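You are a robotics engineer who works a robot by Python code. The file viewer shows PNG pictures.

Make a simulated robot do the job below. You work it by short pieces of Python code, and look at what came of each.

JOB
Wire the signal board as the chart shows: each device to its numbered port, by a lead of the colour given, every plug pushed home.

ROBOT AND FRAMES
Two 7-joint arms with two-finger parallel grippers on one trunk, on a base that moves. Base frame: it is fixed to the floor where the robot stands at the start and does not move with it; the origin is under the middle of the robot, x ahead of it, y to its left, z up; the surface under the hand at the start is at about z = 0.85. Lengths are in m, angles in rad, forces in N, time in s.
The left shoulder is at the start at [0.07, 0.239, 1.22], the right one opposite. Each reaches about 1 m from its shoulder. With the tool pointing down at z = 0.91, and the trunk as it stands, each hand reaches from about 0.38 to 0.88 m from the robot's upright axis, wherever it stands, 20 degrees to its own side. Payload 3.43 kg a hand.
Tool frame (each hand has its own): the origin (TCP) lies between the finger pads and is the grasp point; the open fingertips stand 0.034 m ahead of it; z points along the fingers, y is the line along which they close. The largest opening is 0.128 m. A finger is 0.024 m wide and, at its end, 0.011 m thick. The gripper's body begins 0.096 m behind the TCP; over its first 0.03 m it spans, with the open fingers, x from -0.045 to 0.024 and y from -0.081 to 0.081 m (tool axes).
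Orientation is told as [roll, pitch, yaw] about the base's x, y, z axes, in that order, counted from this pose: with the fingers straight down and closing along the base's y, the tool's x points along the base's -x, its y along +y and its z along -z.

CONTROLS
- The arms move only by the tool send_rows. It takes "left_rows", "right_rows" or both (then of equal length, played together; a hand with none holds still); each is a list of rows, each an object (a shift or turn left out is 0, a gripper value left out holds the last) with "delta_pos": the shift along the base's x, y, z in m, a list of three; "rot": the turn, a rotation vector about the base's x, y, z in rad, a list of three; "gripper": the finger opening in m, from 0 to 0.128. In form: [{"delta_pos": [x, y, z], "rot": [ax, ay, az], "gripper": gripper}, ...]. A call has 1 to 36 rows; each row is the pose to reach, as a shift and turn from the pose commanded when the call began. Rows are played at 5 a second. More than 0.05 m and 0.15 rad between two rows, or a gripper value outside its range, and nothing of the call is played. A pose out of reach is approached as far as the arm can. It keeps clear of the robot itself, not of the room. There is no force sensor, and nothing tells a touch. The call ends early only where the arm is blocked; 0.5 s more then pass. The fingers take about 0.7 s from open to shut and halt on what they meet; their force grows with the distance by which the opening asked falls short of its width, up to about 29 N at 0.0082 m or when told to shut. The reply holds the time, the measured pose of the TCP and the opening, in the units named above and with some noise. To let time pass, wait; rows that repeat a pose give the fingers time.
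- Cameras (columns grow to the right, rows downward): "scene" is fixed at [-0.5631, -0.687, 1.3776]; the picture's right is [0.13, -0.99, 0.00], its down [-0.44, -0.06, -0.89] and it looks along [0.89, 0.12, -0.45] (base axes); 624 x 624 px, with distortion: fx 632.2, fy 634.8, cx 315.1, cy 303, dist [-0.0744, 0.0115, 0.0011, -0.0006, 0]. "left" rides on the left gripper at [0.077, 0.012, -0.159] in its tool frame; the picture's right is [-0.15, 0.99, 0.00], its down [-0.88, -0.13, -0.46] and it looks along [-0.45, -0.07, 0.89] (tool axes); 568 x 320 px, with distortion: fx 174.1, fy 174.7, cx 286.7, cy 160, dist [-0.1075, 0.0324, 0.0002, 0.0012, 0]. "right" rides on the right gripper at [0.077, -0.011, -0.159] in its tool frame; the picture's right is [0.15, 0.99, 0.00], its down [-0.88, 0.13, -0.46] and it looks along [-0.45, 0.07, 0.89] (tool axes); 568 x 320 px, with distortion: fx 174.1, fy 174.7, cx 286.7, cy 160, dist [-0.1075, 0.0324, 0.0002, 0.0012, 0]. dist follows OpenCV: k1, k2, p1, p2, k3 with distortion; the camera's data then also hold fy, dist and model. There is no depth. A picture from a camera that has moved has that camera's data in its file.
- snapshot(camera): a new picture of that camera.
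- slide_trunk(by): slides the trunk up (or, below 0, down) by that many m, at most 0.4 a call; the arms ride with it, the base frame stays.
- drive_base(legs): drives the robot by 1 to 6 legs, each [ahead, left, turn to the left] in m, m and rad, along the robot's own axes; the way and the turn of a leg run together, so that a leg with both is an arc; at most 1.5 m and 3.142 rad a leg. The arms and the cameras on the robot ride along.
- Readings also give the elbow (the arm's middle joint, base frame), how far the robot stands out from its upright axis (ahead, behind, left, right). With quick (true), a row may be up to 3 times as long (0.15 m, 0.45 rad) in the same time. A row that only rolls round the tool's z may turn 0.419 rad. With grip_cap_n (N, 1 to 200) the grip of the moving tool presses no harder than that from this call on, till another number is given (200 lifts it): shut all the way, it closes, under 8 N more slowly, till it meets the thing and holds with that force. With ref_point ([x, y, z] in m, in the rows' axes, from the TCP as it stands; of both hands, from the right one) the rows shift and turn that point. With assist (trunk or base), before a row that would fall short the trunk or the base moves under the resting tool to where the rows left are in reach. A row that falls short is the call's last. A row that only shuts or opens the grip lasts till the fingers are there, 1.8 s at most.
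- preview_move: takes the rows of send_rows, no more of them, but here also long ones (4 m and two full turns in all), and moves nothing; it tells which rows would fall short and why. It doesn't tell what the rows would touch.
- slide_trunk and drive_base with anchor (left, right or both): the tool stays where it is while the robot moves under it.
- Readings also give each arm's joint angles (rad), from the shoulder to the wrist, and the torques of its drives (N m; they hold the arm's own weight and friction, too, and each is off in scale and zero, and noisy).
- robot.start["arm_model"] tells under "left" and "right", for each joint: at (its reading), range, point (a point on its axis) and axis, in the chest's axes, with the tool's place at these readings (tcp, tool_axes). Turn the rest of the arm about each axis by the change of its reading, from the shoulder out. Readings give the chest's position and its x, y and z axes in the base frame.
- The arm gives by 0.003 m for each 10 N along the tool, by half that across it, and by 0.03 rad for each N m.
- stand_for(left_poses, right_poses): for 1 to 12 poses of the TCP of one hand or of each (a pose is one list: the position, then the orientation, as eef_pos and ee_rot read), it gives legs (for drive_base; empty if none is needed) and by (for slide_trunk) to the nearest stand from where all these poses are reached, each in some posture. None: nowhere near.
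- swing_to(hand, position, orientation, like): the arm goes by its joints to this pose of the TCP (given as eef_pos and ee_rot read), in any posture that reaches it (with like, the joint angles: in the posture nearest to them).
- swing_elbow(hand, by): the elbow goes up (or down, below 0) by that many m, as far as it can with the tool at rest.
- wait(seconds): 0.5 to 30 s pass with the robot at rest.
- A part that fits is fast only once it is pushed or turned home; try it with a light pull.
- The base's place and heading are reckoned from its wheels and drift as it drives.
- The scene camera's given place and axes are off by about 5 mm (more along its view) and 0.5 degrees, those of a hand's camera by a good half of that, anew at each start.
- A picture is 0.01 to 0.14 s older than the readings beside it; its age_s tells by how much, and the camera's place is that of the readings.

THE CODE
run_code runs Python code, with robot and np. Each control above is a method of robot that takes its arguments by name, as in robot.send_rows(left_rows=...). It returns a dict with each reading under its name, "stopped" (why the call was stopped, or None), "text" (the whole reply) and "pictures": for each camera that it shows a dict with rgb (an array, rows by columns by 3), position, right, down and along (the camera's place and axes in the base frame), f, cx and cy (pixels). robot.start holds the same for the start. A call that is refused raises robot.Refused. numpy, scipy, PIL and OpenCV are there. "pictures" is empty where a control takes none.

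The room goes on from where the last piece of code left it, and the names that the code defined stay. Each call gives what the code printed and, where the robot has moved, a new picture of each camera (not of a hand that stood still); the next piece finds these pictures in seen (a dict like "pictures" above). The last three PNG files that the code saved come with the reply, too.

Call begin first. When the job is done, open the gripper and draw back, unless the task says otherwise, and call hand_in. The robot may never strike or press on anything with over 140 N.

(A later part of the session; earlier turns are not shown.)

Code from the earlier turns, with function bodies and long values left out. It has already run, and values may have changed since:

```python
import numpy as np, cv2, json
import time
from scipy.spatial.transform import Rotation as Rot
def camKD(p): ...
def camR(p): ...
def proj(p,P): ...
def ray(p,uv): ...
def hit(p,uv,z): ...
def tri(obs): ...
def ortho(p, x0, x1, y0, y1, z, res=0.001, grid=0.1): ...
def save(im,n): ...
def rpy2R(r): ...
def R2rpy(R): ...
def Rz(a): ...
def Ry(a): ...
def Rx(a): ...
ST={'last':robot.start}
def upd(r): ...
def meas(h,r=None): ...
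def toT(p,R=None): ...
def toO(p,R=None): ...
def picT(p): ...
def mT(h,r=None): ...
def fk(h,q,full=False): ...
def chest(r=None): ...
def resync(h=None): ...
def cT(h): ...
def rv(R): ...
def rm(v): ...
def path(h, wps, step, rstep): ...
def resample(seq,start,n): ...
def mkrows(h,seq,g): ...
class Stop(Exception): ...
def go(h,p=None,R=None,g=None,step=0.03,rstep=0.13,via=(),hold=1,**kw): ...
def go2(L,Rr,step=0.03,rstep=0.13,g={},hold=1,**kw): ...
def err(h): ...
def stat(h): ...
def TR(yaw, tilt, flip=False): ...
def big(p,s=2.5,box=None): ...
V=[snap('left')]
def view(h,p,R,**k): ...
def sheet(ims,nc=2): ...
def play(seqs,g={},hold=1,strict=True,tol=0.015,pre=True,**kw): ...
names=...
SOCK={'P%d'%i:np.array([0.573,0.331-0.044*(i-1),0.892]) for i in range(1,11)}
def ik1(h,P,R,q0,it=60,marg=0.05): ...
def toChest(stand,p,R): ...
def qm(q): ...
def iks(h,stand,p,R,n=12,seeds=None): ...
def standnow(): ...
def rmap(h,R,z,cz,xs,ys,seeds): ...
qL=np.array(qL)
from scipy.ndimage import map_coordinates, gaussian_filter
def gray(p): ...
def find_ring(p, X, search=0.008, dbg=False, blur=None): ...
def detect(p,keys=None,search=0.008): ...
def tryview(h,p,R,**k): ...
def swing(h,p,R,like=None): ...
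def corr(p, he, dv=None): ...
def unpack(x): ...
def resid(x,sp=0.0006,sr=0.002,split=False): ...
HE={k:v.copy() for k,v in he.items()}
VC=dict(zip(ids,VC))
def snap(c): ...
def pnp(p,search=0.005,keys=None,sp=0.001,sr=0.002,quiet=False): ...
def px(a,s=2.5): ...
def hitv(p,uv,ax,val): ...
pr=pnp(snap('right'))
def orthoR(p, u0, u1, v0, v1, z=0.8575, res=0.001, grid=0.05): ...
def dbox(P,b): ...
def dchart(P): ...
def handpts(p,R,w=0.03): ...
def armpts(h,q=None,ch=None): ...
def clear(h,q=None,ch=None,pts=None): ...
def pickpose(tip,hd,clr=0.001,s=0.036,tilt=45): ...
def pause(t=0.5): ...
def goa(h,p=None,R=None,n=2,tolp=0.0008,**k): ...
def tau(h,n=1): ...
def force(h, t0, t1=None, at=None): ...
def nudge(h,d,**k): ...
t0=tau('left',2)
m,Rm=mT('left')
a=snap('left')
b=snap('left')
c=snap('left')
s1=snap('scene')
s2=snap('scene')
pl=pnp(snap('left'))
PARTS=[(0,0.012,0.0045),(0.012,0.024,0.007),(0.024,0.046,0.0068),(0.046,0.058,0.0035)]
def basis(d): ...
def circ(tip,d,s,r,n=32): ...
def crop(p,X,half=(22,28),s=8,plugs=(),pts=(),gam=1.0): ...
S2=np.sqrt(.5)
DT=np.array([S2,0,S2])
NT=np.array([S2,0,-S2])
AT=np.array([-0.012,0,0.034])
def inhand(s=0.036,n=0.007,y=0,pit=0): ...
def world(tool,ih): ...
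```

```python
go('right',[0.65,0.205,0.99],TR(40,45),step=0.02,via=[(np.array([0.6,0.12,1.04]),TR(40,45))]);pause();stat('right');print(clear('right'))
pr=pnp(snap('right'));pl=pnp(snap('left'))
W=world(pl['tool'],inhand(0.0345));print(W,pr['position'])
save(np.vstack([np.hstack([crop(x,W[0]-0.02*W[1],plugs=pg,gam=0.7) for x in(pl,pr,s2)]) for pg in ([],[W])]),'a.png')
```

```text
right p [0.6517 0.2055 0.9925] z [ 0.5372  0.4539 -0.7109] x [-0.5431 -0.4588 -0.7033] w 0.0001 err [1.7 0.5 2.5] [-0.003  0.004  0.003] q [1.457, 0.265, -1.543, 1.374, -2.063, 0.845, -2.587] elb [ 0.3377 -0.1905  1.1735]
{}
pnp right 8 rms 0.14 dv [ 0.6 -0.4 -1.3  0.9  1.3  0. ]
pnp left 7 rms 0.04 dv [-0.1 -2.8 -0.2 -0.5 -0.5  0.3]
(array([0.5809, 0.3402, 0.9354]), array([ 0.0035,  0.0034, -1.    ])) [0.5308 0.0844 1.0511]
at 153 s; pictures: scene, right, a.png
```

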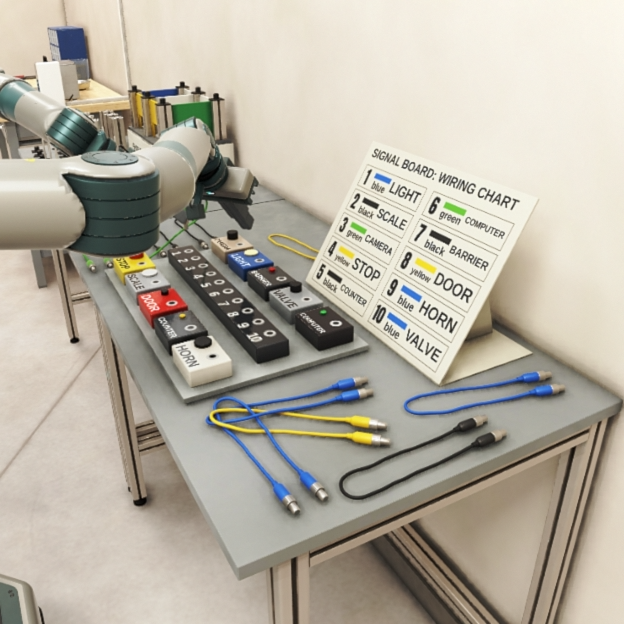

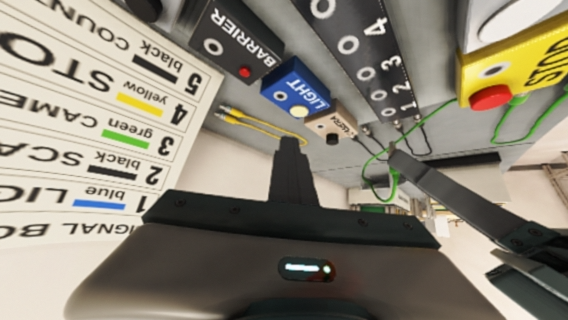

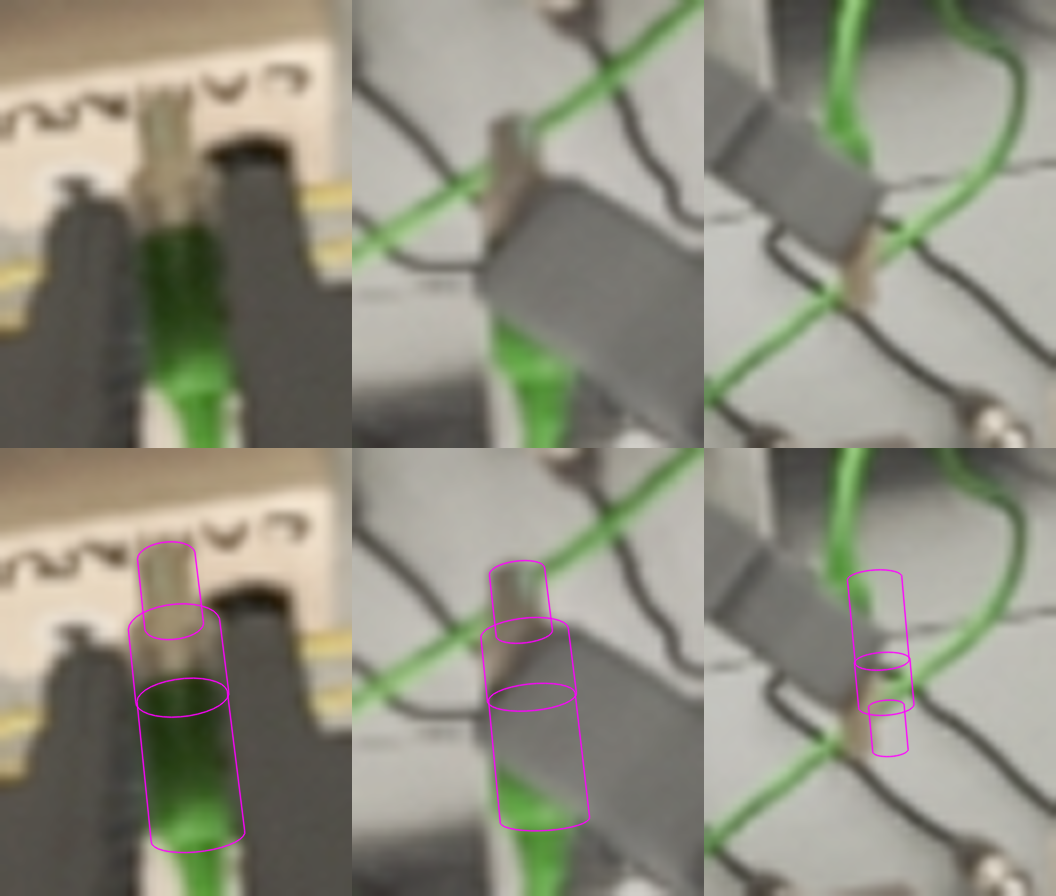

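```python
def rect(p,W,lat=0.014,s0=-0.008,s1=0.062,res=0.0002):
    tip,d=W;v=tip-0.015*d-p['position'];a=np.cross(v,d);a/=np.linalg.norm(a)
    ls=np.arange(-lat,lat+1e-9,res);ss=np.arange(s0,s1,res);Sg,Lg=np.meshgrid(ss,ls,indexing='ij')
    uv=proj(p,tip-Sg[...,None]*d+Lg[...,None]*a).astype(np.float32)
    im=cv2.remap(p['rgb'].astype(np.float32),uv[...,0],uv[...,1],cv2.INTER_CUBIC)
    return im,ls,ss,a
def peak(x,g,lo,hi):
    m=np.where((x>=lo)&(x<=hi))[0];i=m[np.argmax(g[m])];i=min(max(i,1),len(g)-2)
    den=g[i-1]-2*g[i]+g[i+1];return x[i]+(x[1]-x[0])*(0.5*(g[i-1]-g[i+1])/den if den<0 else 0),g[i]
def latoff(p,W,sa=0.002,sb=0.008,r=0.0045,win=0.0018):
    im,ls,ss,a=rect(p,W);pr_=im[(ss>=sa)&(ss<=sb)].mean(0);g=np.linalg.norm(gaussian_filter(np.gradient(pr_,axis=0),(2,0)),axis=1)*5
    l,gl=peak(ls,g,-r-win,-r+win);h,gh=peak(ls,g,r-win,r+win)
    return dict(c=round((l+h)*500,2),w=round((h-l)*1000,2),g=(round(float(gl)),round(float(gh))),a=a)
def axoff(p,W,s=0.024,r=0.007,win=0.004,hw=0.002):
    # place of a ring edge on the side facing the camera
    tip,d=W;v=p['position']-(tip-s*d);v-=d*(v@d);v/=np.linalg.norm(v);a=np.cross(v,d)
    ss=np.arange(s-win-0.003,s+win+0.003,0.0002);ls=np.linspace(-hw,hw,5);Sg,Lg=np.meshgrid(ss,ls,indexing='ij')
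    uv=proj(p,tip-Sg[...,None]*d+Lg[...,None]*a+np.sqrt(r*r-Lg**2)[...,None]*v).astype(np.float32)
    im=cv2.remap(p['rgb'].astype(np.float32),uv[...,0],uv[...,1],cv2.INTER_CUBIC).mean(1)
    g=np.linalg.norm(gaussian_filter(np.gradient(im,axis=0),(2,0)),axis=1)*5
    x,gg=peak(ss,g,s-win,s+win);return round((x-s)*1000,2),round(float(gg))
def showrect(p,W,gam=0.75,k=1.5):
    im,ls,ss,a=rect(p,W);im=(255*(np.clip(im,0,255)/255)**gam).astype(np.uint8);im=cv2.resize(im,None,fx=k,fy=k,interpolation=cv2.INTER_CUBIC)
    f=lambda l,s:(int(round((l-ls[0])/0.0002*k)),int(round((s-ss[0])/0.0002*k)))
    for s0,s1,r in PARTS:
        for sg in(-1,1):
            for s in np.arange(s0,s1+1e-9,0.002): cv2.circle(im,f(sg*r,s),1,(255,0,255),-1)
    for s in(0,0.012,0.024,0.046): cv2.line(im,f(-0.014,s),f(-0.011,s),(255,0,0),1);cv2.line(im,f(0.011,s),f(0.014,s),(255,0,0),1)
    return im[::-1,::-1].copy()
ims=[]
for x,Wx in((b,world(b['tool'],inhand(0.0345))),(c,world(c['tool'],inhand(0.0345))),(pl,W),(pr,W)):
    print(latoff(x,Wx),latoff(x,Wx,0.028,0.04,0.0068),latoff(x,Wx,0.05,0.057,0.0033),axoff(x,Wx),axoff(x,Wx,0,0.0045));ims.append(showrect(x,Wx))
save(np.hstack(ims),'a.png')
```

```text
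{'c': np.float64(2.24), 'w': np.float64(-1.56), 'g': (37, 41), 'a': array([-0.9987, -0.002 , -0.0517])} {'c': np.float64(-0.17), 'w': np.float64(13.17), 'g': (23, 57), 'a': array([-0.9987, -0.002 , -0.0517])} {'c': np.float64(1.17), 'w': np.float64(8.35), 'g': (13, 70), 'a': array([-0.9987, -0.002 , -0.0517])} (np.float64(-0.1), 74) (np.float64(4.0), 7)
{'c': np.float64(0.14), 'w': np.float64(5.32), 'g': (44, 9), 'a': array([-0.9989, -0.0016, -0.0469])} {'c': np.float64(-1.44), 'w': np.float64(12.9), 'g': (25, 60), 'a': array([-0.9989, -0.0016, -0.0469])} {'c': np.float64(-0.78), 'w': np.float64(6.21), 'g': (15, 40), 'a': array([-0.9989, -0.0016, -0.0469])} (np.float64(-0.97), 74) (np.float64(0.8), 49)
{'c': np.float64(-0.74), 'w': np.float64(8.09), 'g': (80, 55), 'a': array([0.0588, 0.9983, 0.0036])} {'c': np.float64(-0.15), 'w': np.float64(11.48), 'g': (13, 13), 'a': array([0.0588, 0.9983, 0.0036])} {'c': np.float64(1.33), 'w': np.float64(8.05), 'g': (70, 74), 'a': array([0.0588, 0.9983, 0.0036])} (np.float64(-1.04), 44) (np.float64(-1.46), 52)
{'c': np.float64(-0.67), 'w': np.float64(8.59), 'g': (46, 50), 'a': array([-0.9816,  0.191 , -0.0027])} {'c': np.float64(-0.52), 'w': np.float64(15.02), 'g': (41, 1), 'a': array([-0.9816,  0.191 , -0.0027])} {'c': np.float64(-1.02), 'w': np.float64(6.52), 'g': (57, 19), 'a': array([-0.9816,  0.191 , -0.0027])} (np.float64(-1.51), 8) (np.float64(0.15), 40)
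at 153 s; pictures: a.png
```

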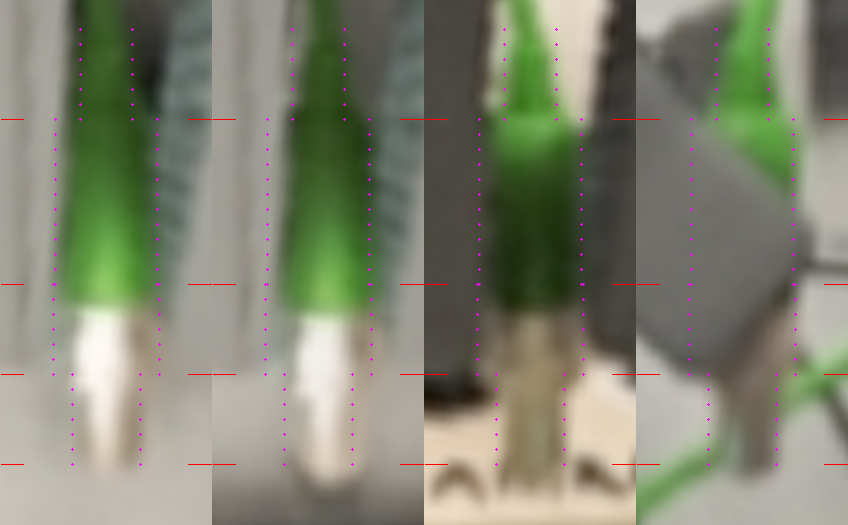

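```python
MT={}
for h in('left','right'):
    L=[(p['tool'][1].T@(p['position']-p['tool'][0]),p['tool'][1].T@camR(p).T) for p in V if p['cam']==h]
    t=np.mean([l[0] for l in L],0);Rm=Rot.from_matrix([l[1] for l in L]).mean().as_matrix()
    print(h,t,np.std([l[0] for l in L],0)*1e3)
    MT[h]=(t+Rm@HE[h][3:],Rm@rm(HE[h][:3]))
def retool(p):
    t,Rm=MT[p['cam']];R=camR(p).T@Rm.T;p['tool']=(p['position']-R@t,R);return p
def snap(c):
    r=robot.snapshot(camera=c);p=picT(r['pictures'][c]);p['cam']=c
    if c!='scene':
        p['w']=ST['last'][c+'_width'];p=retool(corr(p,HE[c]))
    return p
for x in(b,c,pl,pr): 
    o=x['tool'][0].copy();retool(x);print((x['tool'][0]-o)*1e3)
ih=inhand(0.0355);W=world(pl['tool'],ih);ims=[]
def fmt(d): return '(c %.2f w %.1f g %s)'%(d['c'],d['w'],d['g'])
for x,Wx in((b,world(b['tool'],ih)),(c,world(c['tool'],ih)),(pl,W),(pr,W)):
    print(fmt(latoff(x,Wx)),fmt(latoff(x,Wx,0.028,0.04,0.0068)),fmt(latoff(x,Wx,0.05,0.057,0.0033)),axoff(x,Wx),axoff(x,Wx,0,0.0045));ims.append(showrect(x,Wx))
save(np.hstack(ims),'a.png')
```

```text
left [ 0.0766  0.012  -0.1588] [0.6476 0.759  0.6412]
right [ 0.0771 -0.0123 -0.1583] [1.3438 0.6047 0.8888]
[-0.2777  1.1067  0.6355]
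[ 0.9612 -0.2716 -0.2365]
[-0.0883  0.1291  0.0255]
[-1.094  -1.5695 -1.358 ]
(c -3.07 w -0.5 g (44, 26)) (c -0.44 w 13.2 g (23, 57)) (c 0.91 w 8.3 g (13, 73)) (np.float64(0.1), 77) (np.float64(4.0), 5)
(c -1.41 w 2.8 g (20, 30)) (c -0.47 w 13.1 g (23, 60)) (c 0.20 w 6.6 g (15, 44)) (np.float64(0.11), 72) (np.float64(1.81), 54)
(c -0.72 w 8.2 g (81, 63)) (c -0.25 w 11.6 g (13, 14)) (c 1.15 w 8.4 g (71, 70)) (np.float64(0.02), 44) (np.float64(-0.29), 53)
(c -0.71 w 8.7 g (52, 43)) (c -1.66 w 13.3 g (36, 1)) (c -1.13 w 6.9 g (58, 17)) (np.float64(-0.61), 8) (np.float64(1.22), 39)
at 153 s; pictures: a.png
```

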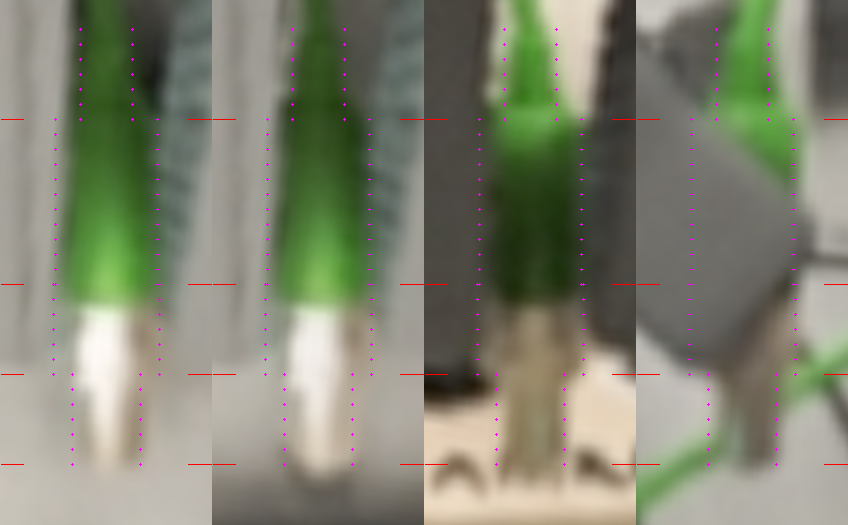

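```python
IH={'left':inhand(0.0355,0.0064,-0.0007)}
DOWN=np.array([0,0,-1.])
USED=set()
def inspose(h,X,hd=0):
    R=TR(hd,45);d=R@IH[h][1];ax=np.cross(d,DOWN);R=rm(ax)@R
    return np.asarray(X)-R@IH[h][0],R
def look(h,quiet=True,skip=(),search=0.004):
    p=pnp(snap(h),search=search,keys=[k for k in SOCK if k not in USED and k not in skip],quiet=quiet);return p
def align(h,k,dz,hd=0,n=5,tol=0.00025,off=(0,0)):
    X=SOCK[k]+[off[0],off[1],dz];pt,Rt=inspose(h,X,hd)
    for i in range(n):
        p=look(h,skip=[k] if dz<0.012 else []);tip,d=world(p['tool'],IH[h]);e=X-tip;w=rv(Rt@p['tool'][1].T)
        print('  align',k,'n',len(p['det']),'err mm',np.round(e*1e3,2),'rot',np.round(w*1e3),'dv',np.round(p['dv'][3:]*1e3,1))
        if np.linalg.norm(e[:2])<tol and abs(e[2])<0.001 and np.linalg.norm(w)<0.012: return p
        if i==n-1: return p
        c,Rc=cT(h)
        if np.linalg.norm(w)>0.008: 
            D=rm(w);go(h,c+e-(D@Rc@IH[h][0]-Rc@IH[h][0]),D@Rc)
        else: go(h,c+e)
        pause()
resync()
go('right',[0.655,0.10,1.0],step=0.02)
p,R=inspose('left',SOCK['CAMERA']+[0,0,0.03]);go('left',p,R,step=0.015);pause()
pl=align('left','CAMERA',0.02,n=2)
pl=align('left','CAMERA',0.005)
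pr=look('right',False);W=world(pl['tool'],IH['left'])
print(fmt(latoff(pl,W)),axoff(pl,W),fmt(latoff(pr,W)))
save(np.vstack([np.hstack([crop(x,W[0]-0.01*W[1],plugs=pg,pts=pt,gam=0.7) for x in(pl,pr)]) for pg,pt in (([],[]),([W],[SOCK['CAMERA']]))]),'a.png')
```

```text
align CAMERA n 8 err mm [ 1.36  0.09 -9.56] rot [-4. -2.  0.] dv [0.7 0.  0.6]
  align CAMERA n 8 err mm [-1.06  0.45  0.4 ] rot [-4. -1.  1.] dv [ 1.2 -0.3  0.7]
  align CAMERA n 7 err mm [ -0.94   0.32 -14.78] rot [-4. -2.  0.] dv [ 1.1 -0.2  0.9]
  align CAMERA n 7 err mm [-0.61  0.69 -0.15] rot [-4. -1.  1.] dv [0.9 0.1 0.7]
  align CAMERA n 7 err mm [0.72 0.46 0.04] rot [-5. -1.  0.] dv [-0.1 -0.1  0.5]
  align CAMERA n 7 err mm [-1.09 -0.46 -0.57] rot [-3. -2.  2.] dv [ 1.   0.9 -0.1]
  align CAMERA n 7 err mm [ 0.38 -0.84  0.58] rot [-5. -1. -1.] dv [ 0.7 -1.   0.8]
pnp right 8 rms 0.14 dv [ 0.8 -0.8 -1.1  0.5  0.4 -0.9]
(c 0.14 w 8.1 g (53, 40)) (np.float64(-0.24), 26) (c 0.72 w 10.4 g (38, 8))
at 164 s; pictures: scene, right, left, a.png
```

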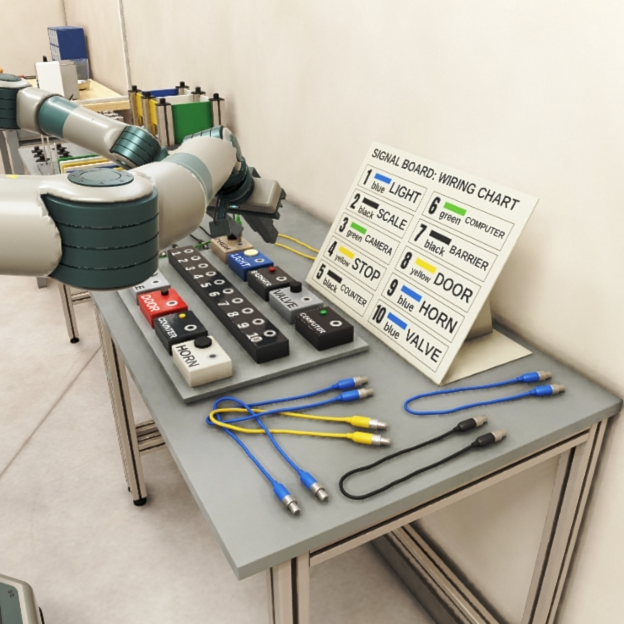

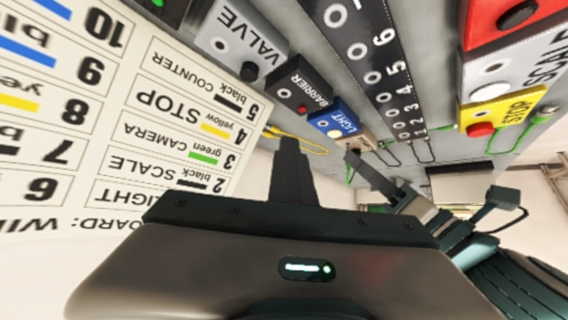

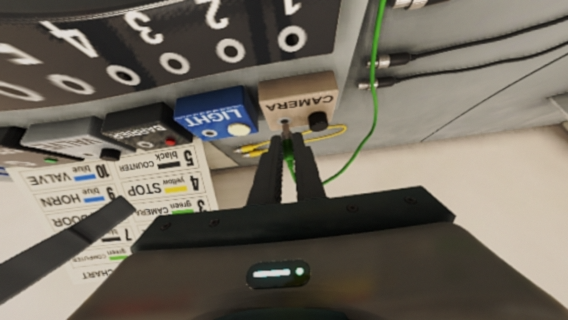

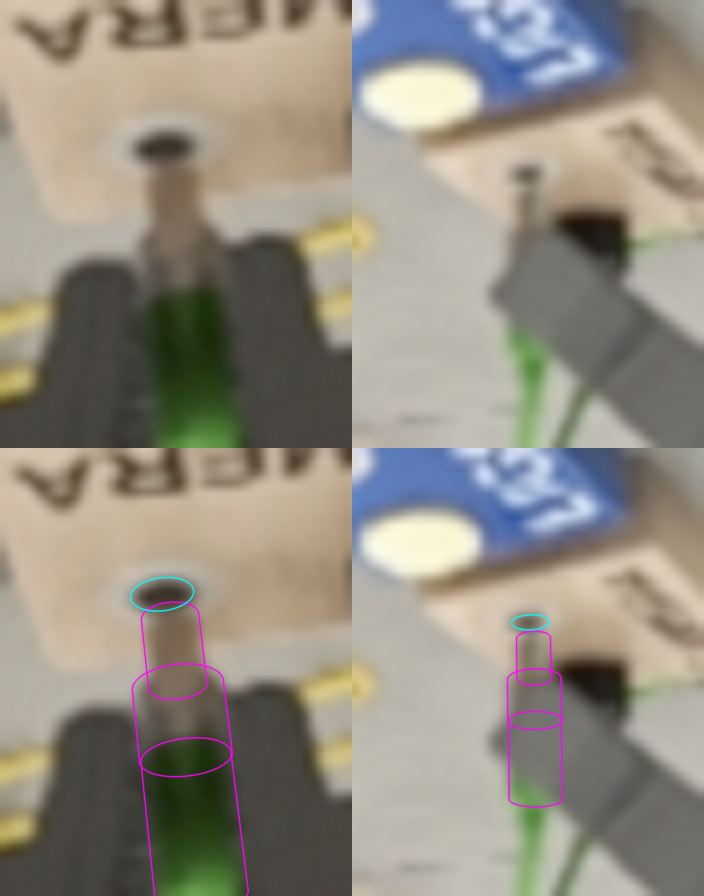

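```python
def tiperr(h,k):
    p=look(h,skip=[k]);tip,d=world(p['tool'],IH[h]);return np.round((tip-SOCK[k])*1e3,2)
for i in range(3): print('rest',tiperr('left','CAMERA'),err('left')[0],ST['last']['clock']);pause()
for i in range(3): go('left');print('null',tiperr('left','CAMERA'),err('left')[0],ST['last']['clock'])
for d in ([0,0,0.002],[0,0,-0.002],[0,0,0.002],[0,0,-0.002],[0,-0.0005,0],[0,-0.0005,0],[0.0005,0,0],[0.0005,0,0],[-0.0005,0,0]):
    nudge('left',d);a_=tiperr('left','CAMERA');pause();print(d,a_,tiperr('left','CAMERA'),err('left')[0])
```

```text
rest [-0.39  0.84  4.42] [ 0.6 -0.6  0.7] 164.2
rest [-0.36  0.78  4.41] [ 0.6 -0.7  0.7] 164.7
rest [-0.37  0.78  4.45] [ 0.6 -0.7  0.7] 165.2
null [-0.36  0.81  4.44] [ 0.7 -0.6  0.7] 166.2
null [-0.35  0.82  4.45] [ 0.7 -0.6  0.7] 166.7
null [-0.35  0.8   4.45] [ 0.7 -0.6  0.7] 167.2
[0, 0, 0.002] [-0.56  0.41  6.89] [-0.51  0.46  7.18] [ 0.3 -1.8  0.7]
[0, 0, -0.002] [-0.54  0.43  5.07] [-0.7   0.2   4.91] [-0.9 -2.3  0.9]
[0, 0, 0.002] [0.25 0.54 6.22] [0.47 0.4  6.61] [ 0.3 -0.1  0.6]
[0, 0, -0.002] [0.29 0.16 4.65] [ 0.38 -0.03  4.18] [ 1.2 -1.3 -0.6]
[0, -0.0005, 0] [ 0.36 -0.06  4.17] [0.23 0.18 4.35] [ 1.2 -0.8 -0.6]
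[0, -0.0005, 0] [ 0.18 -0.26  4.67] [ 0.04 -0.09  4.99] [ 1.  -0.5  0.1]
[0.0005, 0, 0] [ 0.85 -0.73  4.72] [ 0.74 -0.74  4.73] [ 0.2 -1.  -0. ]
[0.0005, 0, 0] [ 2.01 -0.86  4.25] [ 2.08 -1.01  4.05] [ 1.4 -0.2 -0.4]
[-0.0005, 0, 0] [ 0.76 -0.51  5.01] [ 0.98 -0.98  4.32] [ 0.7 -0.6  0.5]
at 177 s; pictures: scene
```

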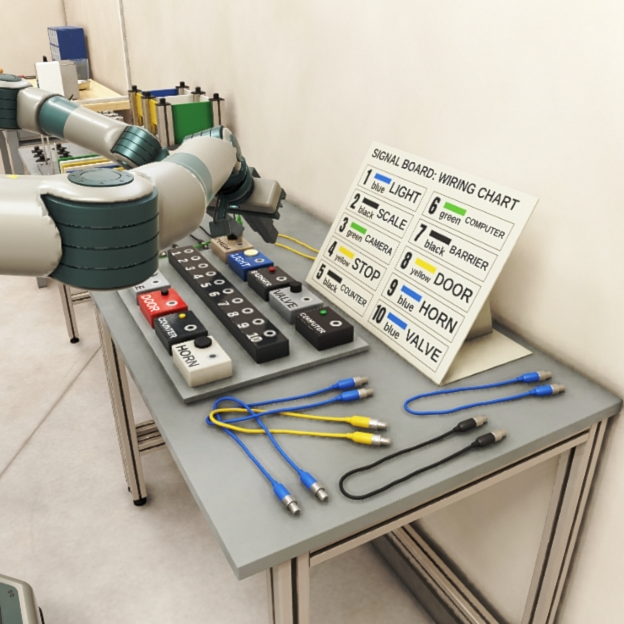

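```python
def fine(h,k,dz=0.002,n=8,tol=0.35,gain=0.6,off=(0,0)):
    for i in range(n):
        e=tiperr(h,k)-[off[0],off[1],dz*1e3];print('  fine',e)
        if np.hypot(*e[:2])<tol and abs(e[2])<1.0: return e
        nudge(h,-e*1e-3*[gain,gain,1 if abs(e[2])>1.5 else gain]);pause()
    return e
fine('left','CAMERA')
t0=tau('left',3)
for i in range(14):
    nudge('left',[0,0,-0.0015]);F=force('left',t0,tau('left',2),IH['left'][0]);e=tiperr('left','CAMERA')
    print(i,e,*err('left'),np.round(F,1))
    if F[2]<-6: break
```

```text
fine [ 0.98 -0.99  2.32]
  fine [ 0.25 -0.01  0.89]
0 [-0.2  -0.48  0.71] [ 0.6 -1.1 -0.6] [ 0.004  0.    -0.003] [ 2.4 -0.5 -1.9]
1 [-0.36 -0.76 -0.63] [-0.9 -2.6 -0. ] [ 0.004  0.    -0.003] [ 1.1 -0.2 -0.7]
2 [ 0.38 -0.1  -2.05] [ 1.2 -0.4 -0.5] [-0.004  0.001  0.003] [ 0.1 -0.2 -0.8]
3 [ 0.37 -0.18 -2.85] [ 1.1 -0.7  0.1] [-0.002 -0.001  0.005] [-1.1 -0.  -2.6]
4 [ 0.39 -0.15 -4.06] [ 0.9 -0.8  1.5] [-0.002 -0.001  0.005] [-0.8 -0.4 -3.5]
5 [ 0.27 -0.07 -4.72] [ 1.1 -0.5  2.5] [-0.004 -0.006  0.004] [-1.3 -0.3 -5. ]
6 [ 0.33 -0.05 -6.26] [ 1.1 -1.2  0.7] [-0.002 -0.004  0.003] [-0.6 -0.5 -4.7]
7 [ 0.31 -0.06 -6.9 ] [-0.3 -0.4  2.1] [-0.005 -0.007  0.004] [-2.4 -0.3 -5.6]
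8 [ 0.24 -0.03 -7.78] [ 1.3 -1.6  3.3] [-0.003 -0.007  0.005] [-0.5 -0.6 -7.9]
at 189 s; pictures: scene, left
```

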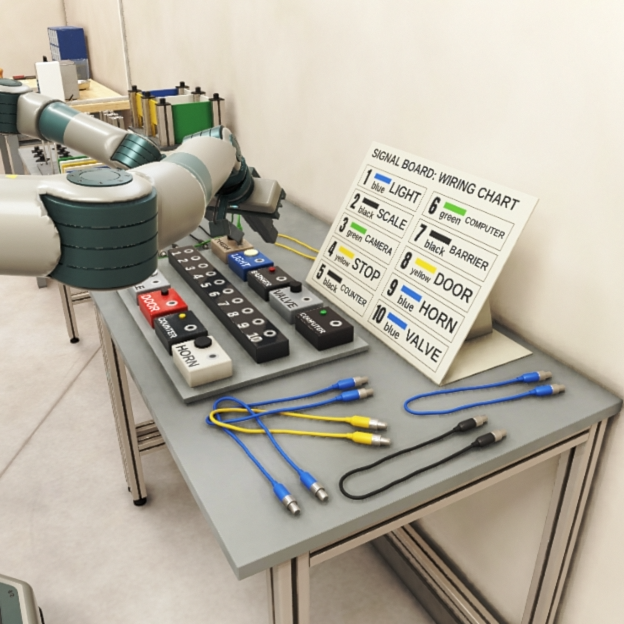

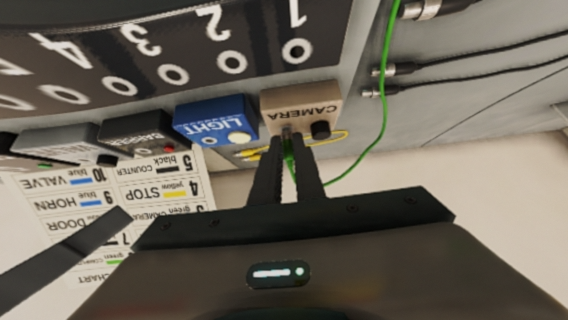

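```python
def tiperr2(h,k):
    p=look(h,skip=[k]);W=world(p['tool'],IH[h]);return np.round((W[0]-SOCK[k])*1e3,2),axoff(p,W),p,W
for i in range(10):
    nudge('left',[0,0,-0.0015]);F=force('left',t0,tau('left',2),IH['left'][0]);e,ao,pl,W=tiperr2('left','CAMERA')
    print(i,e,ao,*err('left'),np.round(F,1))
    if F[2]<-22 or e[2]<-13.5: break
pr=look('right')
save(np.hstack([crop(x,SOCK['CAMERA']+[0,0,0.01],gam=0.7) for x in(pl,pr)]),'a.png')
```

```text
0 [ 0.31 -0.08 -8.21] (np.float64(-0.28), 23) [ 0.  -2.1  3.4] [-0.003 -0.01   0.005] [-0.4 -1.1 -9.2]
1 [ 0.31 -0.05 -8.76] (np.float64(-0.22), 21) [ 1.1 -1.6  5. ] [-0.003 -0.01   0.005] [ -0.1  -1.1 -10.3]
2 [  0.32  -0.07 -11.96] (np.float64(-0.29), 19) [ 0.5 -0.4  2.7] [-0.002 -0.008  0.006] [ 0.3 -0.9 -8.6]
3 [  0.33  -0.08 -12.77] (np.float64(-0.3), 19) [-0.  -0.9  3.9] [-0.002 -0.008  0.006] [ 0.1 -0.8 -8.4]
4 [  0.36  -0.15 -12.71] (np.float64(-0.33), 20) [-0.1 -0.8  5.3] [-0.002 -0.011  0.005] [-2.  -0.4 -8.4]
5 [  0.36  -0.12 -12.92] (np.float64(-0.3), 19) [-0.3 -0.8  6.7] [-0.001 -0.012  0.007] [ -0.2  -0.5 -12.6]
6 [  0.38  -0.11 -12.71] (np.float64(-0.29), 19) [-0.4 -0.9  8.2] [-0.003 -0.016  0.006] [  0.8  -1.  -16.2]
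7 [  0.39  -0.12 -12.69] (np.float64(-0.33), 18) [-0.5 -0.9  9.6] [-0.003 -0.018  0.004] [  2.6  -1.9 -19.9]
8 [  0.45  -0.12 -12.66] (np.float64(-0.22), 19) [-0.6 -1.  11. ] [-0.001 -0.021  0.007] [  0.7  -1.6 -19.6]
9 [  0.51  -0.17 -12.71] (np.float64(-0.28), 17) [-0.5 -1.  12.5] [-0.003 -0.021  0.006] [  2.8  -2.1 -22.3]
at 199 s; pictures: scene, left, a.png
```

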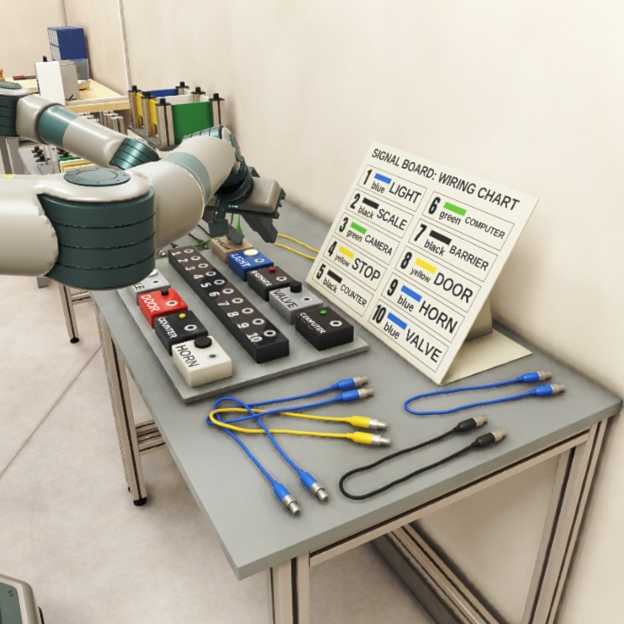

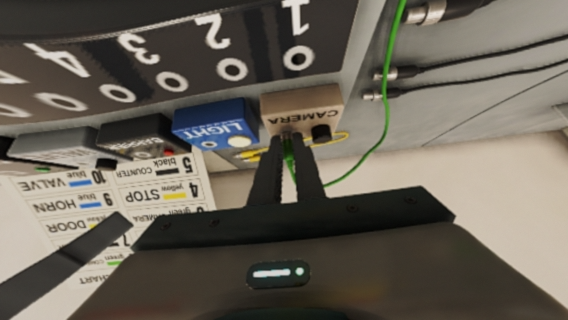

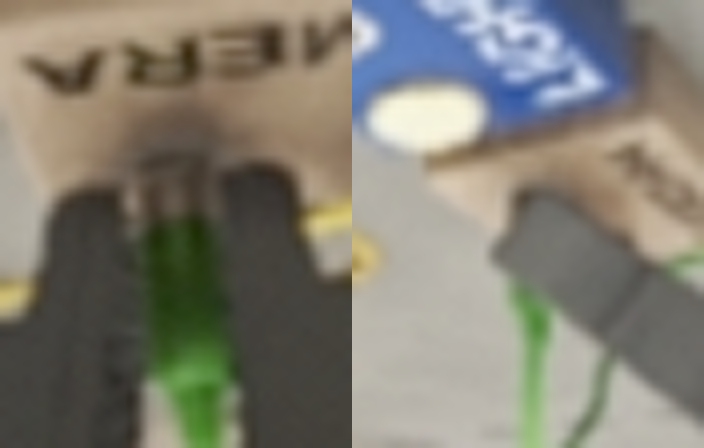

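```python
nudge('left',[0,0,0.010],step=0.005)
for i in range(6):
    nudge('left',[0,0,0.001]);F=force('left',t0,tau('left',2),IH['left'][0]);e,ao,pl,W=tiperr2('left','CAMERA')
    print(i,e,ao,*err('left'),np.round(F,1))
    if F[2]>3 or e[2]>-12: break
nudge('left',[0,0,-0.003]);e,ao,pl,W=tiperr2('left','CAMERA');print(e,err('left'),force('left',t0))
go('left',g=0.024,hold=3)
c_,Rc=cT('left');go('left',c_-0.05*Rc[:,2],step=0.012);pause()
USED.add('CAMERA')
pl=look('left',False);pr=look('right')
Wp=(SOCK['CAMERA']+[0,0,-0.0125],DOWN)
print(axoff(pl,Wp),axoff(pr,Wp))
save(np.vstack([np.hstack([crop(x,SOCK['CAMERA']+[0,0,0.015],plugs=pg,gam=0.7) for x in(pl,pr)]) for pg in([],[Wp])]),'a.png')
```

```text
0 [  0.37  -0.2  -12.76] (np.float64(-0.26), 18) [ 0.2 -0.9  1.9] [-0.004 -0.004  0.003] [-1.3 -0.1 -5.5]
1 [  0.35  -0.2  -12.74] (np.float64(-0.3), 18) [ 0.2 -0.9  1. ] [-0.004 -0.004  0.003] [-1.6 -0.2 -4.2]
2 [  0.32  -0.19 -12.73] (np.float64(-0.32), 18) [ 0.2 -0.9 -0. ] [-0.002 -0.002  0.004] [-3.8  0.4 -1.5]
3 [  0.27  -0.17 -12.81] (np.float64(-0.25), 17) [ 0.4 -0.9 -0.9] [-0.002  0.002  0.004] [-1.7  0.  -0.6]
4 [  0.26  -0.19 -12.7 ] (np.float64(-0.19), 17) [ 0.5 -0.9 -1.8] [-0.004  0.003  0.005] [-3.5  0.5  4.1]
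[  0.25  -0.16 -12.72] (array([ 0.3, -0.9,  1.1]), array([-0.002,  0.001,  0.005])) [ 1.4506 -0.479  -2.7748]
pnp left 7 rms 0.03 dv [ 1.7  0.1  1.9 -0.9  0.8 -0.7]
(np.float64(0.64), 34) (np.float64(-0.17), 26)
at 209 s; pictures: scene, left, a.png
```

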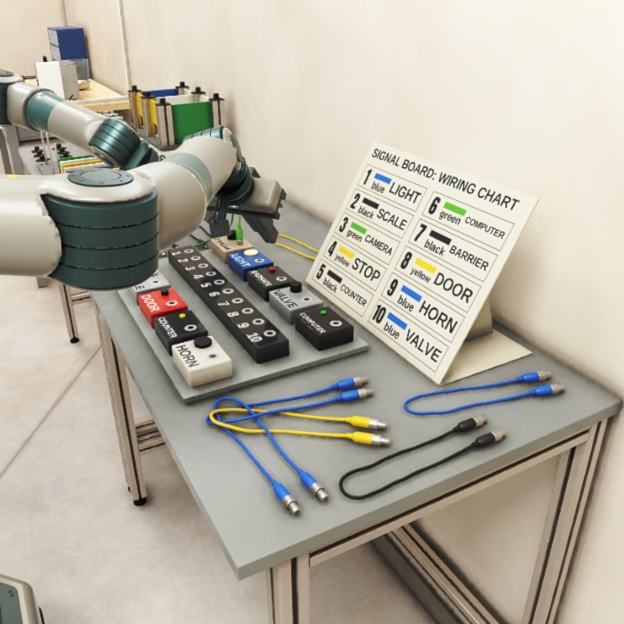

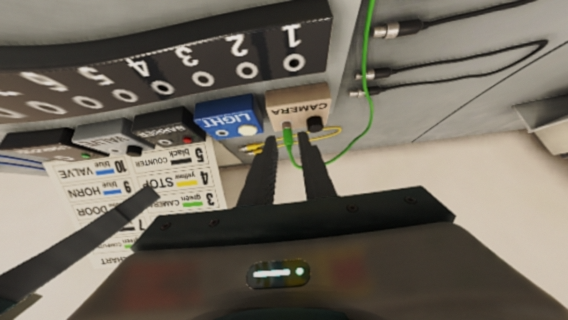

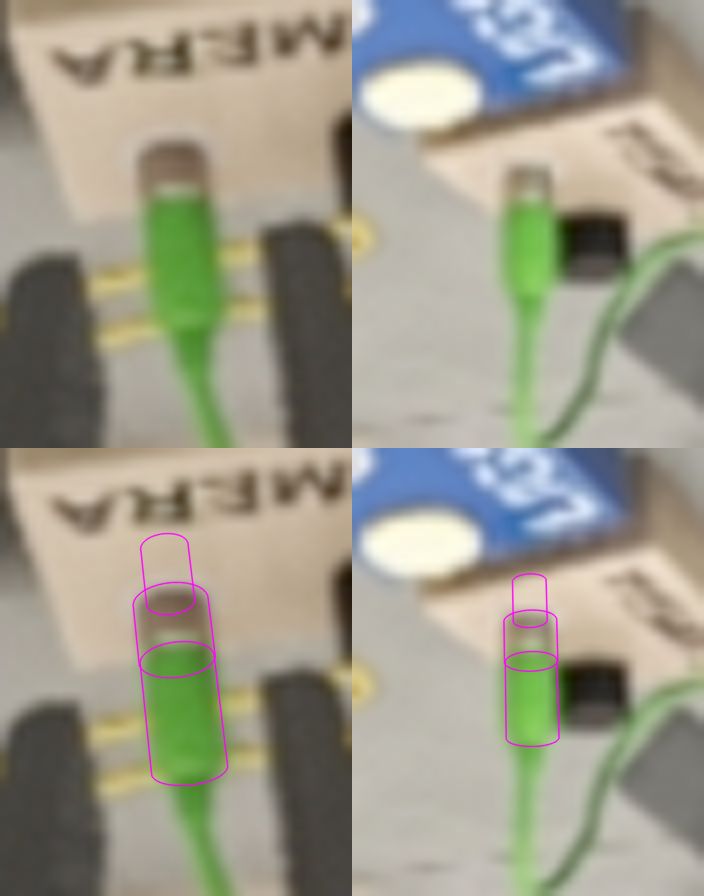

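```python
resync()
go('right',[0.25,-0.15,1.25],TR(0,0),via=[(np.array([0.5,0.0,1.12]),TR(20,30))])
c_,Rc=cT('left');go('left',[0.47,0.45,1.03],TR(90,-20),g=0.1,via=[(c_+[-0.05,0,0.07],Rc)]);pause()
pl=look('left',False)
save(orthoR(pl,0.35,0.85,0.2,0.7,res=0.0006),'a.png')
```

```text
pnp left 7 rms 0.05 dv [-2.7 -0.7 -1.  -1.   1.3 -0.2]
at 219 s; pictures: scene, right, left, a.png
```

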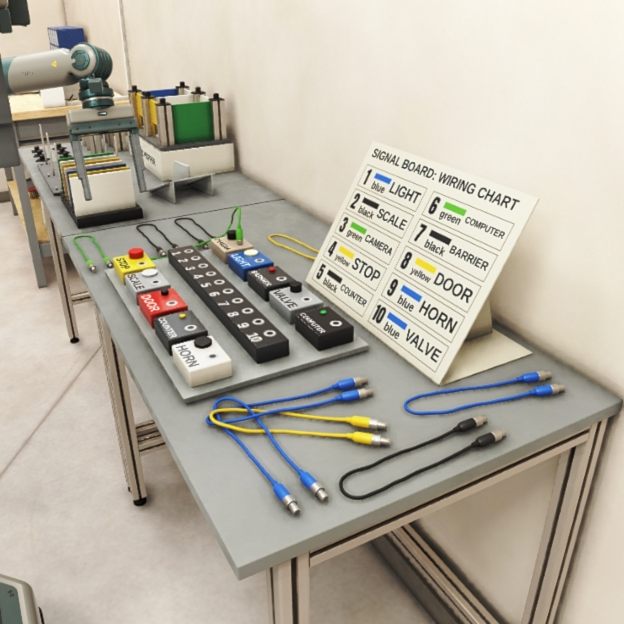

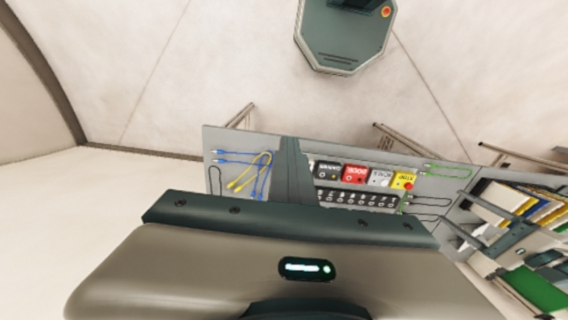

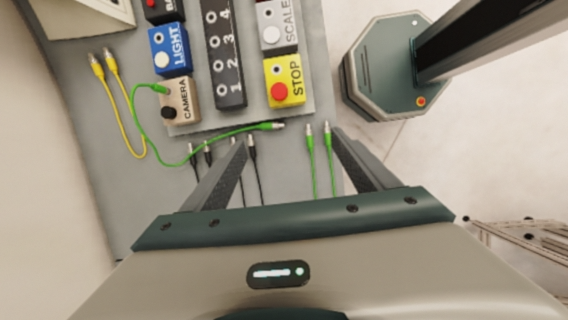

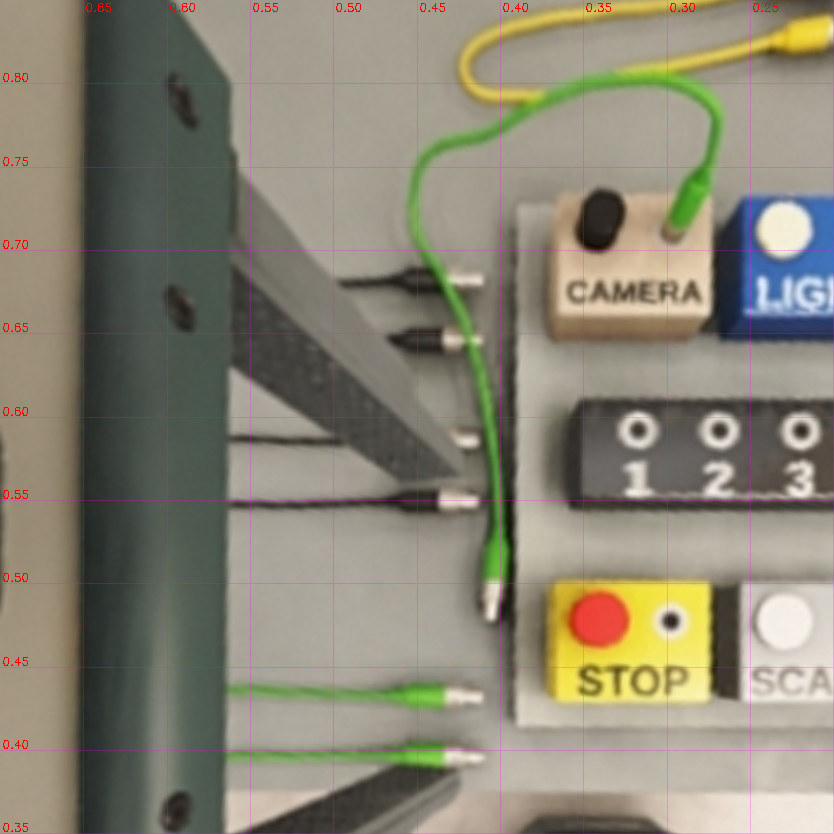

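```python
seeds=[qL,np.array([0.9,1.42,-1.3,1.92,-0.97,0.97,-1.44]),np.array([0.9,1.0,-1.3,1.5,-1.5,1.3,0.5]),np.array([1.2,0.5,-1.0,1.3,-1.9,1.7,2.0]),np.array([1.5,0.5,-1.0,1.3,-0.5,1.9,-2.0])]
ys=[0.6,0.5,0.4,0.3,0.2,0.1,0,-0.1]
t0_=time.time()
for hd,cz in [(180,1.22),(180,1.42),(90,1.22),(90,1.42),(45,1.22),(135,1.42)]:
    print('left pick heading',hd,'chest',cz,ys);rmap('left',TR(hd,45,True),0.885,cz,[0.3,0.4,0.5,0.6,0.7,0.8],ys,seeds)
print(time.time()-t0_)
```

```text
left pick heading 180 chest 1.22 [0.6, 0.5, 0.4, 0.3, 0.2, 0.1, 0, -0.1]
  x=0.30  0.13 0.18 0.17 0.24 0.33 0.39 0.48 0.47
  x=0.40  0.05 0.16 0.11 0.13 0.20 0.26 0.31 0.36
  x=0.50    -  0.12 0.09 0.11 0.10 0.15 0.17 0.18
  x=0.60    -  0.05 0.06 0.08 0.06 0.05 0.05   - 
  x=0.70    -    -    -    -    -    -    -    - 
  x=0.80    -    -    -    -    -    -    -    - 
left pick heading 180 chest 1.42 [0.6, 0.5, 0.4, 0.3, 0.2, 0.1, 0, -0.1]
  x=0.30    -  0.29 0.45 0.47 0.50 0.52 0.53 0.42
  x=0.40    -  0.14 0.34 0.36 0.39 0.41 0.42 0.33
  x=0.50    -    -  0.15 0.26 0.28 0.30 0.29   - 
  x=0.60    -    -    -    -    -    -    -    - 
  x=0.70    -    -    -    -    -    -    -    - 
  x=0.80    -    -    -    -    -    -    -    - 
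left pick heading 90 chest 1.22 [0.6, 0.5, 0.4, 0.3, 0.2, 0.1, 0, -0.1]
  x=0.30  0.10   -    -    -  0.05 0.05 0.05   - 
  x=0.40  0.12 0.05 0.08 0.06 0.11 0.19 0.12   - 
  x=0.50  0.11 0.05 0.10 0.08   -    -    -    - 
  x=0.60  0.18 0.05 0.05 0.07 0.06 0.06 0.05   - 
  x=0.70  0.31 0.16 0.06 0.08 0.08 0.06   -    - 
  x=0.80    -  0.38 0.32 0.27   -    -    -    - 
left pick heading 90 chest 1.42 [0.6, 0.5, 0.4, 0.3, 0.2, 0.1, 0, -0.1]
  x=0.30  0.38 0.10 0.07 0.09 0.07 0.06 0.09   - 
  x=0.40  0.36 0.17 0.05 0.05 0.09 0.11 0.05   - 
  x=0.50  0.39 0.23 0.08 0.07 0.07 0.05   -    - 
  x=0.60  0.50 0.33 0.21 0.11 0.07 0.09   -    - 
  x=0.70  0.52 0.60 0.48 0.41 0.34   -    -    - 
  x=0.80    -    -    -    -    -    -    -    - 
left pick heading 45 chest 1.22 [0.6, 0.5, 0.4, 0.3, 0.2, 0.1, 0, -0.1]
  x=0.30    -    -    -    -    -  0.05   -    - 
  x=0.40  0.15   -    -    -    -  0.05   -    - 
  x=0.50  0.36 0.21 0.11 0.05 0.08 0.12 0.12 0.09
  x=0.60  0.22 0.18 0.17 0.08 0.05 0.07 0.10 0.10
  x=0.70  0.26 0.22 0.21 0.23 0.17 0.12 0.13 0.12
  x=0.80  0.31 0.26 0.24 0.24 0.27 0.29 0.25   - 
left pick heading 135 chest 1.42 [0.6, 0.5, 0.4, 0.3, 0.2, 0.1, 0, -0.1]
  x=0.30  0.05 0.09 0.24 0.21 0.21 0.22 0.22 0.14
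  x=0.40  0.16   -  0.10 0.19 0.17 0.18 0.18 0.05
  x=0.50  0.25 0.12   -    -  0.10 0.12   -    - 
  x=0.60    -  0.27 0.15 0.11 0.12   -    -    - 
  x=0.70    -    -    -    -    -    -    -    - 
  x=0.80    -    -    -    -    -    -    -    - 
71.02449989318848
at 219 s; pictures: none, as the robot has not moved
```

```python
ZS=0.8917;PRES=0.0004
LM={}
for i in range(1,11): LM['d%d'%i]=dict(X=SOCK['P%d'%i]+[-0.0245,0,0],h=(0.011,0.014))
for k in names[10:]:
    for j,dv_ in enumerate((-0.004,0.02,0.044)): LM[k+str(j)]=dict(X=SOCK[k]+[-0.031,dv_,0],h=(0.0105,0.013))
def jac(p,X): return np.stack([(proj(p,X+[1e-3,0,0])-proj(p,X-[1e-3,0,0]))/2e-3,(proj(p,X+[0,1e-3,0])-proj(p,X-[0,1e-3,0]))/2e-3],1)
def opatch(p,X,hu,hv,res=PRES):
    a=np.arange(-int(hu/res),int(hu/res)+1)*res;b=np.arange(-int(hv/res),int(hv/res)+1)*res
    A,B=np.meshgrid(a,b,indexing='ij');uv=proj(p,X+np.stack([A,B,0*A],-1)).astype(np.float32)
    return cv2.remap(gray(p),uv[...,0],uv[...,1],cv2.INTER_CUBIC,borderMode=cv2.BORDER_REPLICATE),uv
def free_open(uv):
    x,y=uv[...,0],uv[...,1];return bool(np.all((x>2)&(x<565)&(y>2)&((y<122)|((x>240)&(x<337)&(y<195)))))
ims=[]
for k,L in LM.items():
    c=[]
    for i,p in VC.items():
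        im,uv=opatch(p,L['X'],L['h'][0]+0.004,L['h'][1]+0.004)
        if free_open(uv[8:-8,8:-8]): c.append((np.linalg.svd(jac(p,L['X']))[1][1]*1e-3,i,im))
    c.sort(key=lambda t:-t[0]);c=c[:3]
    L['ref']=np.mean([(im-im[10:-10,10:-10].mean())/im[10:-10,10:-10].std() for _,_,im in c],0).astype(np.float32);L['sv']=np.mean([t[0] for t in c])
    ims.append(np.repeat(np.clip(L['ref']*50+128,0,255).astype(np.uint8)[::-1,::-1,None],3,2))
save(big(sheet(ims,10),1.2),'a.png');print([round(float(L['sv']),2) for L in LM.values()])
def find_lm(p,L,search=0.004):
    X=L['X'];uv0=proj(p,X);H,W=p['rgb'].shape[:2]
    if not(8<uv0[0]<W-8 and 6<uv0[1]<H-6): return None
    A=jac(p,X);sv=np.linalg.svd(A)[1]*1e-3
    if sv[1]<0.3: return None
    pat,uv=opatch(p,X,L['h'][0]+search,L['h'][1]+search)
    m=int(search/PRES);u_=uv[m:-m,m:-m]
    if u_[...,1].min()<0 or u_[...,0].min()<0 or u_[...,0].max()>W-1 or u_[...,1].max()>H-1: return None
    Ai=np.linalg.inv(A)/PRES;C=0.8**2*Ai@Ai.T-np.eye(2)*(0.8/L['sv']*1e-3/PRES)**2*0.8
    w,U=np.linalg.eigh(C);C=U@np.diag(np.maximum(w,0.1))@U.T;g=np.arange(-9,10);G=np.stack(np.meshgrid(g,g,indexing='ij'),-1)
    ker=np.exp(-0.5*np.einsum('...i,ij,...j',G,np.linalg.inv(C),G));ker/=ker.sum()
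    tm=cv2.filter2D(L['ref'],-1,ker.astype(np.float32),borderType=cv2.BORDER_REPLICATE)[10:-10,10:-10]
    s=cv2.matchTemplate(pat,tm,cv2.TM_CCOEFF_NORMED);i,j=np.unravel_index(np.argmax(s),s.shape)
    if i in(0,s.shape[0]-1) or j in(0,s.shape[1]-1): return None
    gr=np.array([s[i+1,j]-s[i-1,j],s[i,j+1]-s[i,j-1]])/2;xy=(s[i+1,j+1]+s[i-1,j-1]-s[i+1,j-1]-s[i-1,j+1])/4
    Hs=np.array([[s[i+1,j]-2*s[i,j]+s[i-1,j],xy],[xy,s[i,j+1]-2*s[i,j]+s[i,j-1]]])
    if np.linalg.det(Hs)<=0: return None
    d=(np.array([i-(s.shape[0]-1)/2,j-(s.shape[1]-1)/2])-np.linalg.solve(Hs,gr))*PRES
    return dict(uv=proj(p,X+[d[0],d[1],0]),sc=float(s[i,j]),d=d,sv=sv)
for nm,p in(('pl',pl),('pr',pr),('V17',VC[17]),('V32',VC[32])):
    o={k:find_lm(p,L) for k,L in LM.items()};o={k:v for k,v in o.items() if v and v['sc']>0.9}
    e=np.array([v['uv']-proj(p,LM[k]['X']) for k,v in o.items()]);print(nm,len(o),'px mean',e.mean(0),'sd',e.std(0),np.round([v['sc'] for v in o.values()],2))
```

```text
[0.76, 0.75, 0.76, 0.76, 0.88, 0.84, 0.82, 0.82, 0.75, 0.61, 0.65, 0.65, 0.45, 0.79, 0.76, 0.73, 0.91, 0.92, 0.89, 0.8, 0.79, 0.81, 0.55, 0.58, 0.87, 0.6, 0.59, 0.59, 0.57, 0.52, 0.62, 0.6, 0.61, 0.62, 0.54, 0.53, 0.53, 0.45, 0.45, 0.45]
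pl 15 px mean [0.025  0.1125] sd [0.0776 0.0979] [0.98 0.97 0.95 0.97 0.96 0.96 0.97 0.91 0.91 0.98 0.97 0.98 0.97 0.95 0.97]
pr 12 px mean [-0.1532 -0.0328] sd [0.2269 0.0791] [0.98 0.98 0.97 0.96 0.98 0.98 0.97 0.97 0.98 0.95 0.96 0.97]
V17 7 px mean [ 0.1215 -0.1024] sd [0.1416 0.088 ] [0.98 0.98 0.97 0.97 0.95 0.98 0.95]
V32 20 px mean [-0.0374  0.1274] sd [0.081  0.1044] [0.95 0.97 0.95 0.97 0.94 0.99 0.97 0.97 0.96 0.92 0.95 0.94 0.97 0.95 0.95 0.97 0.97 0.98 0.97 0.96]
at 219 s; pictures: a.png
```

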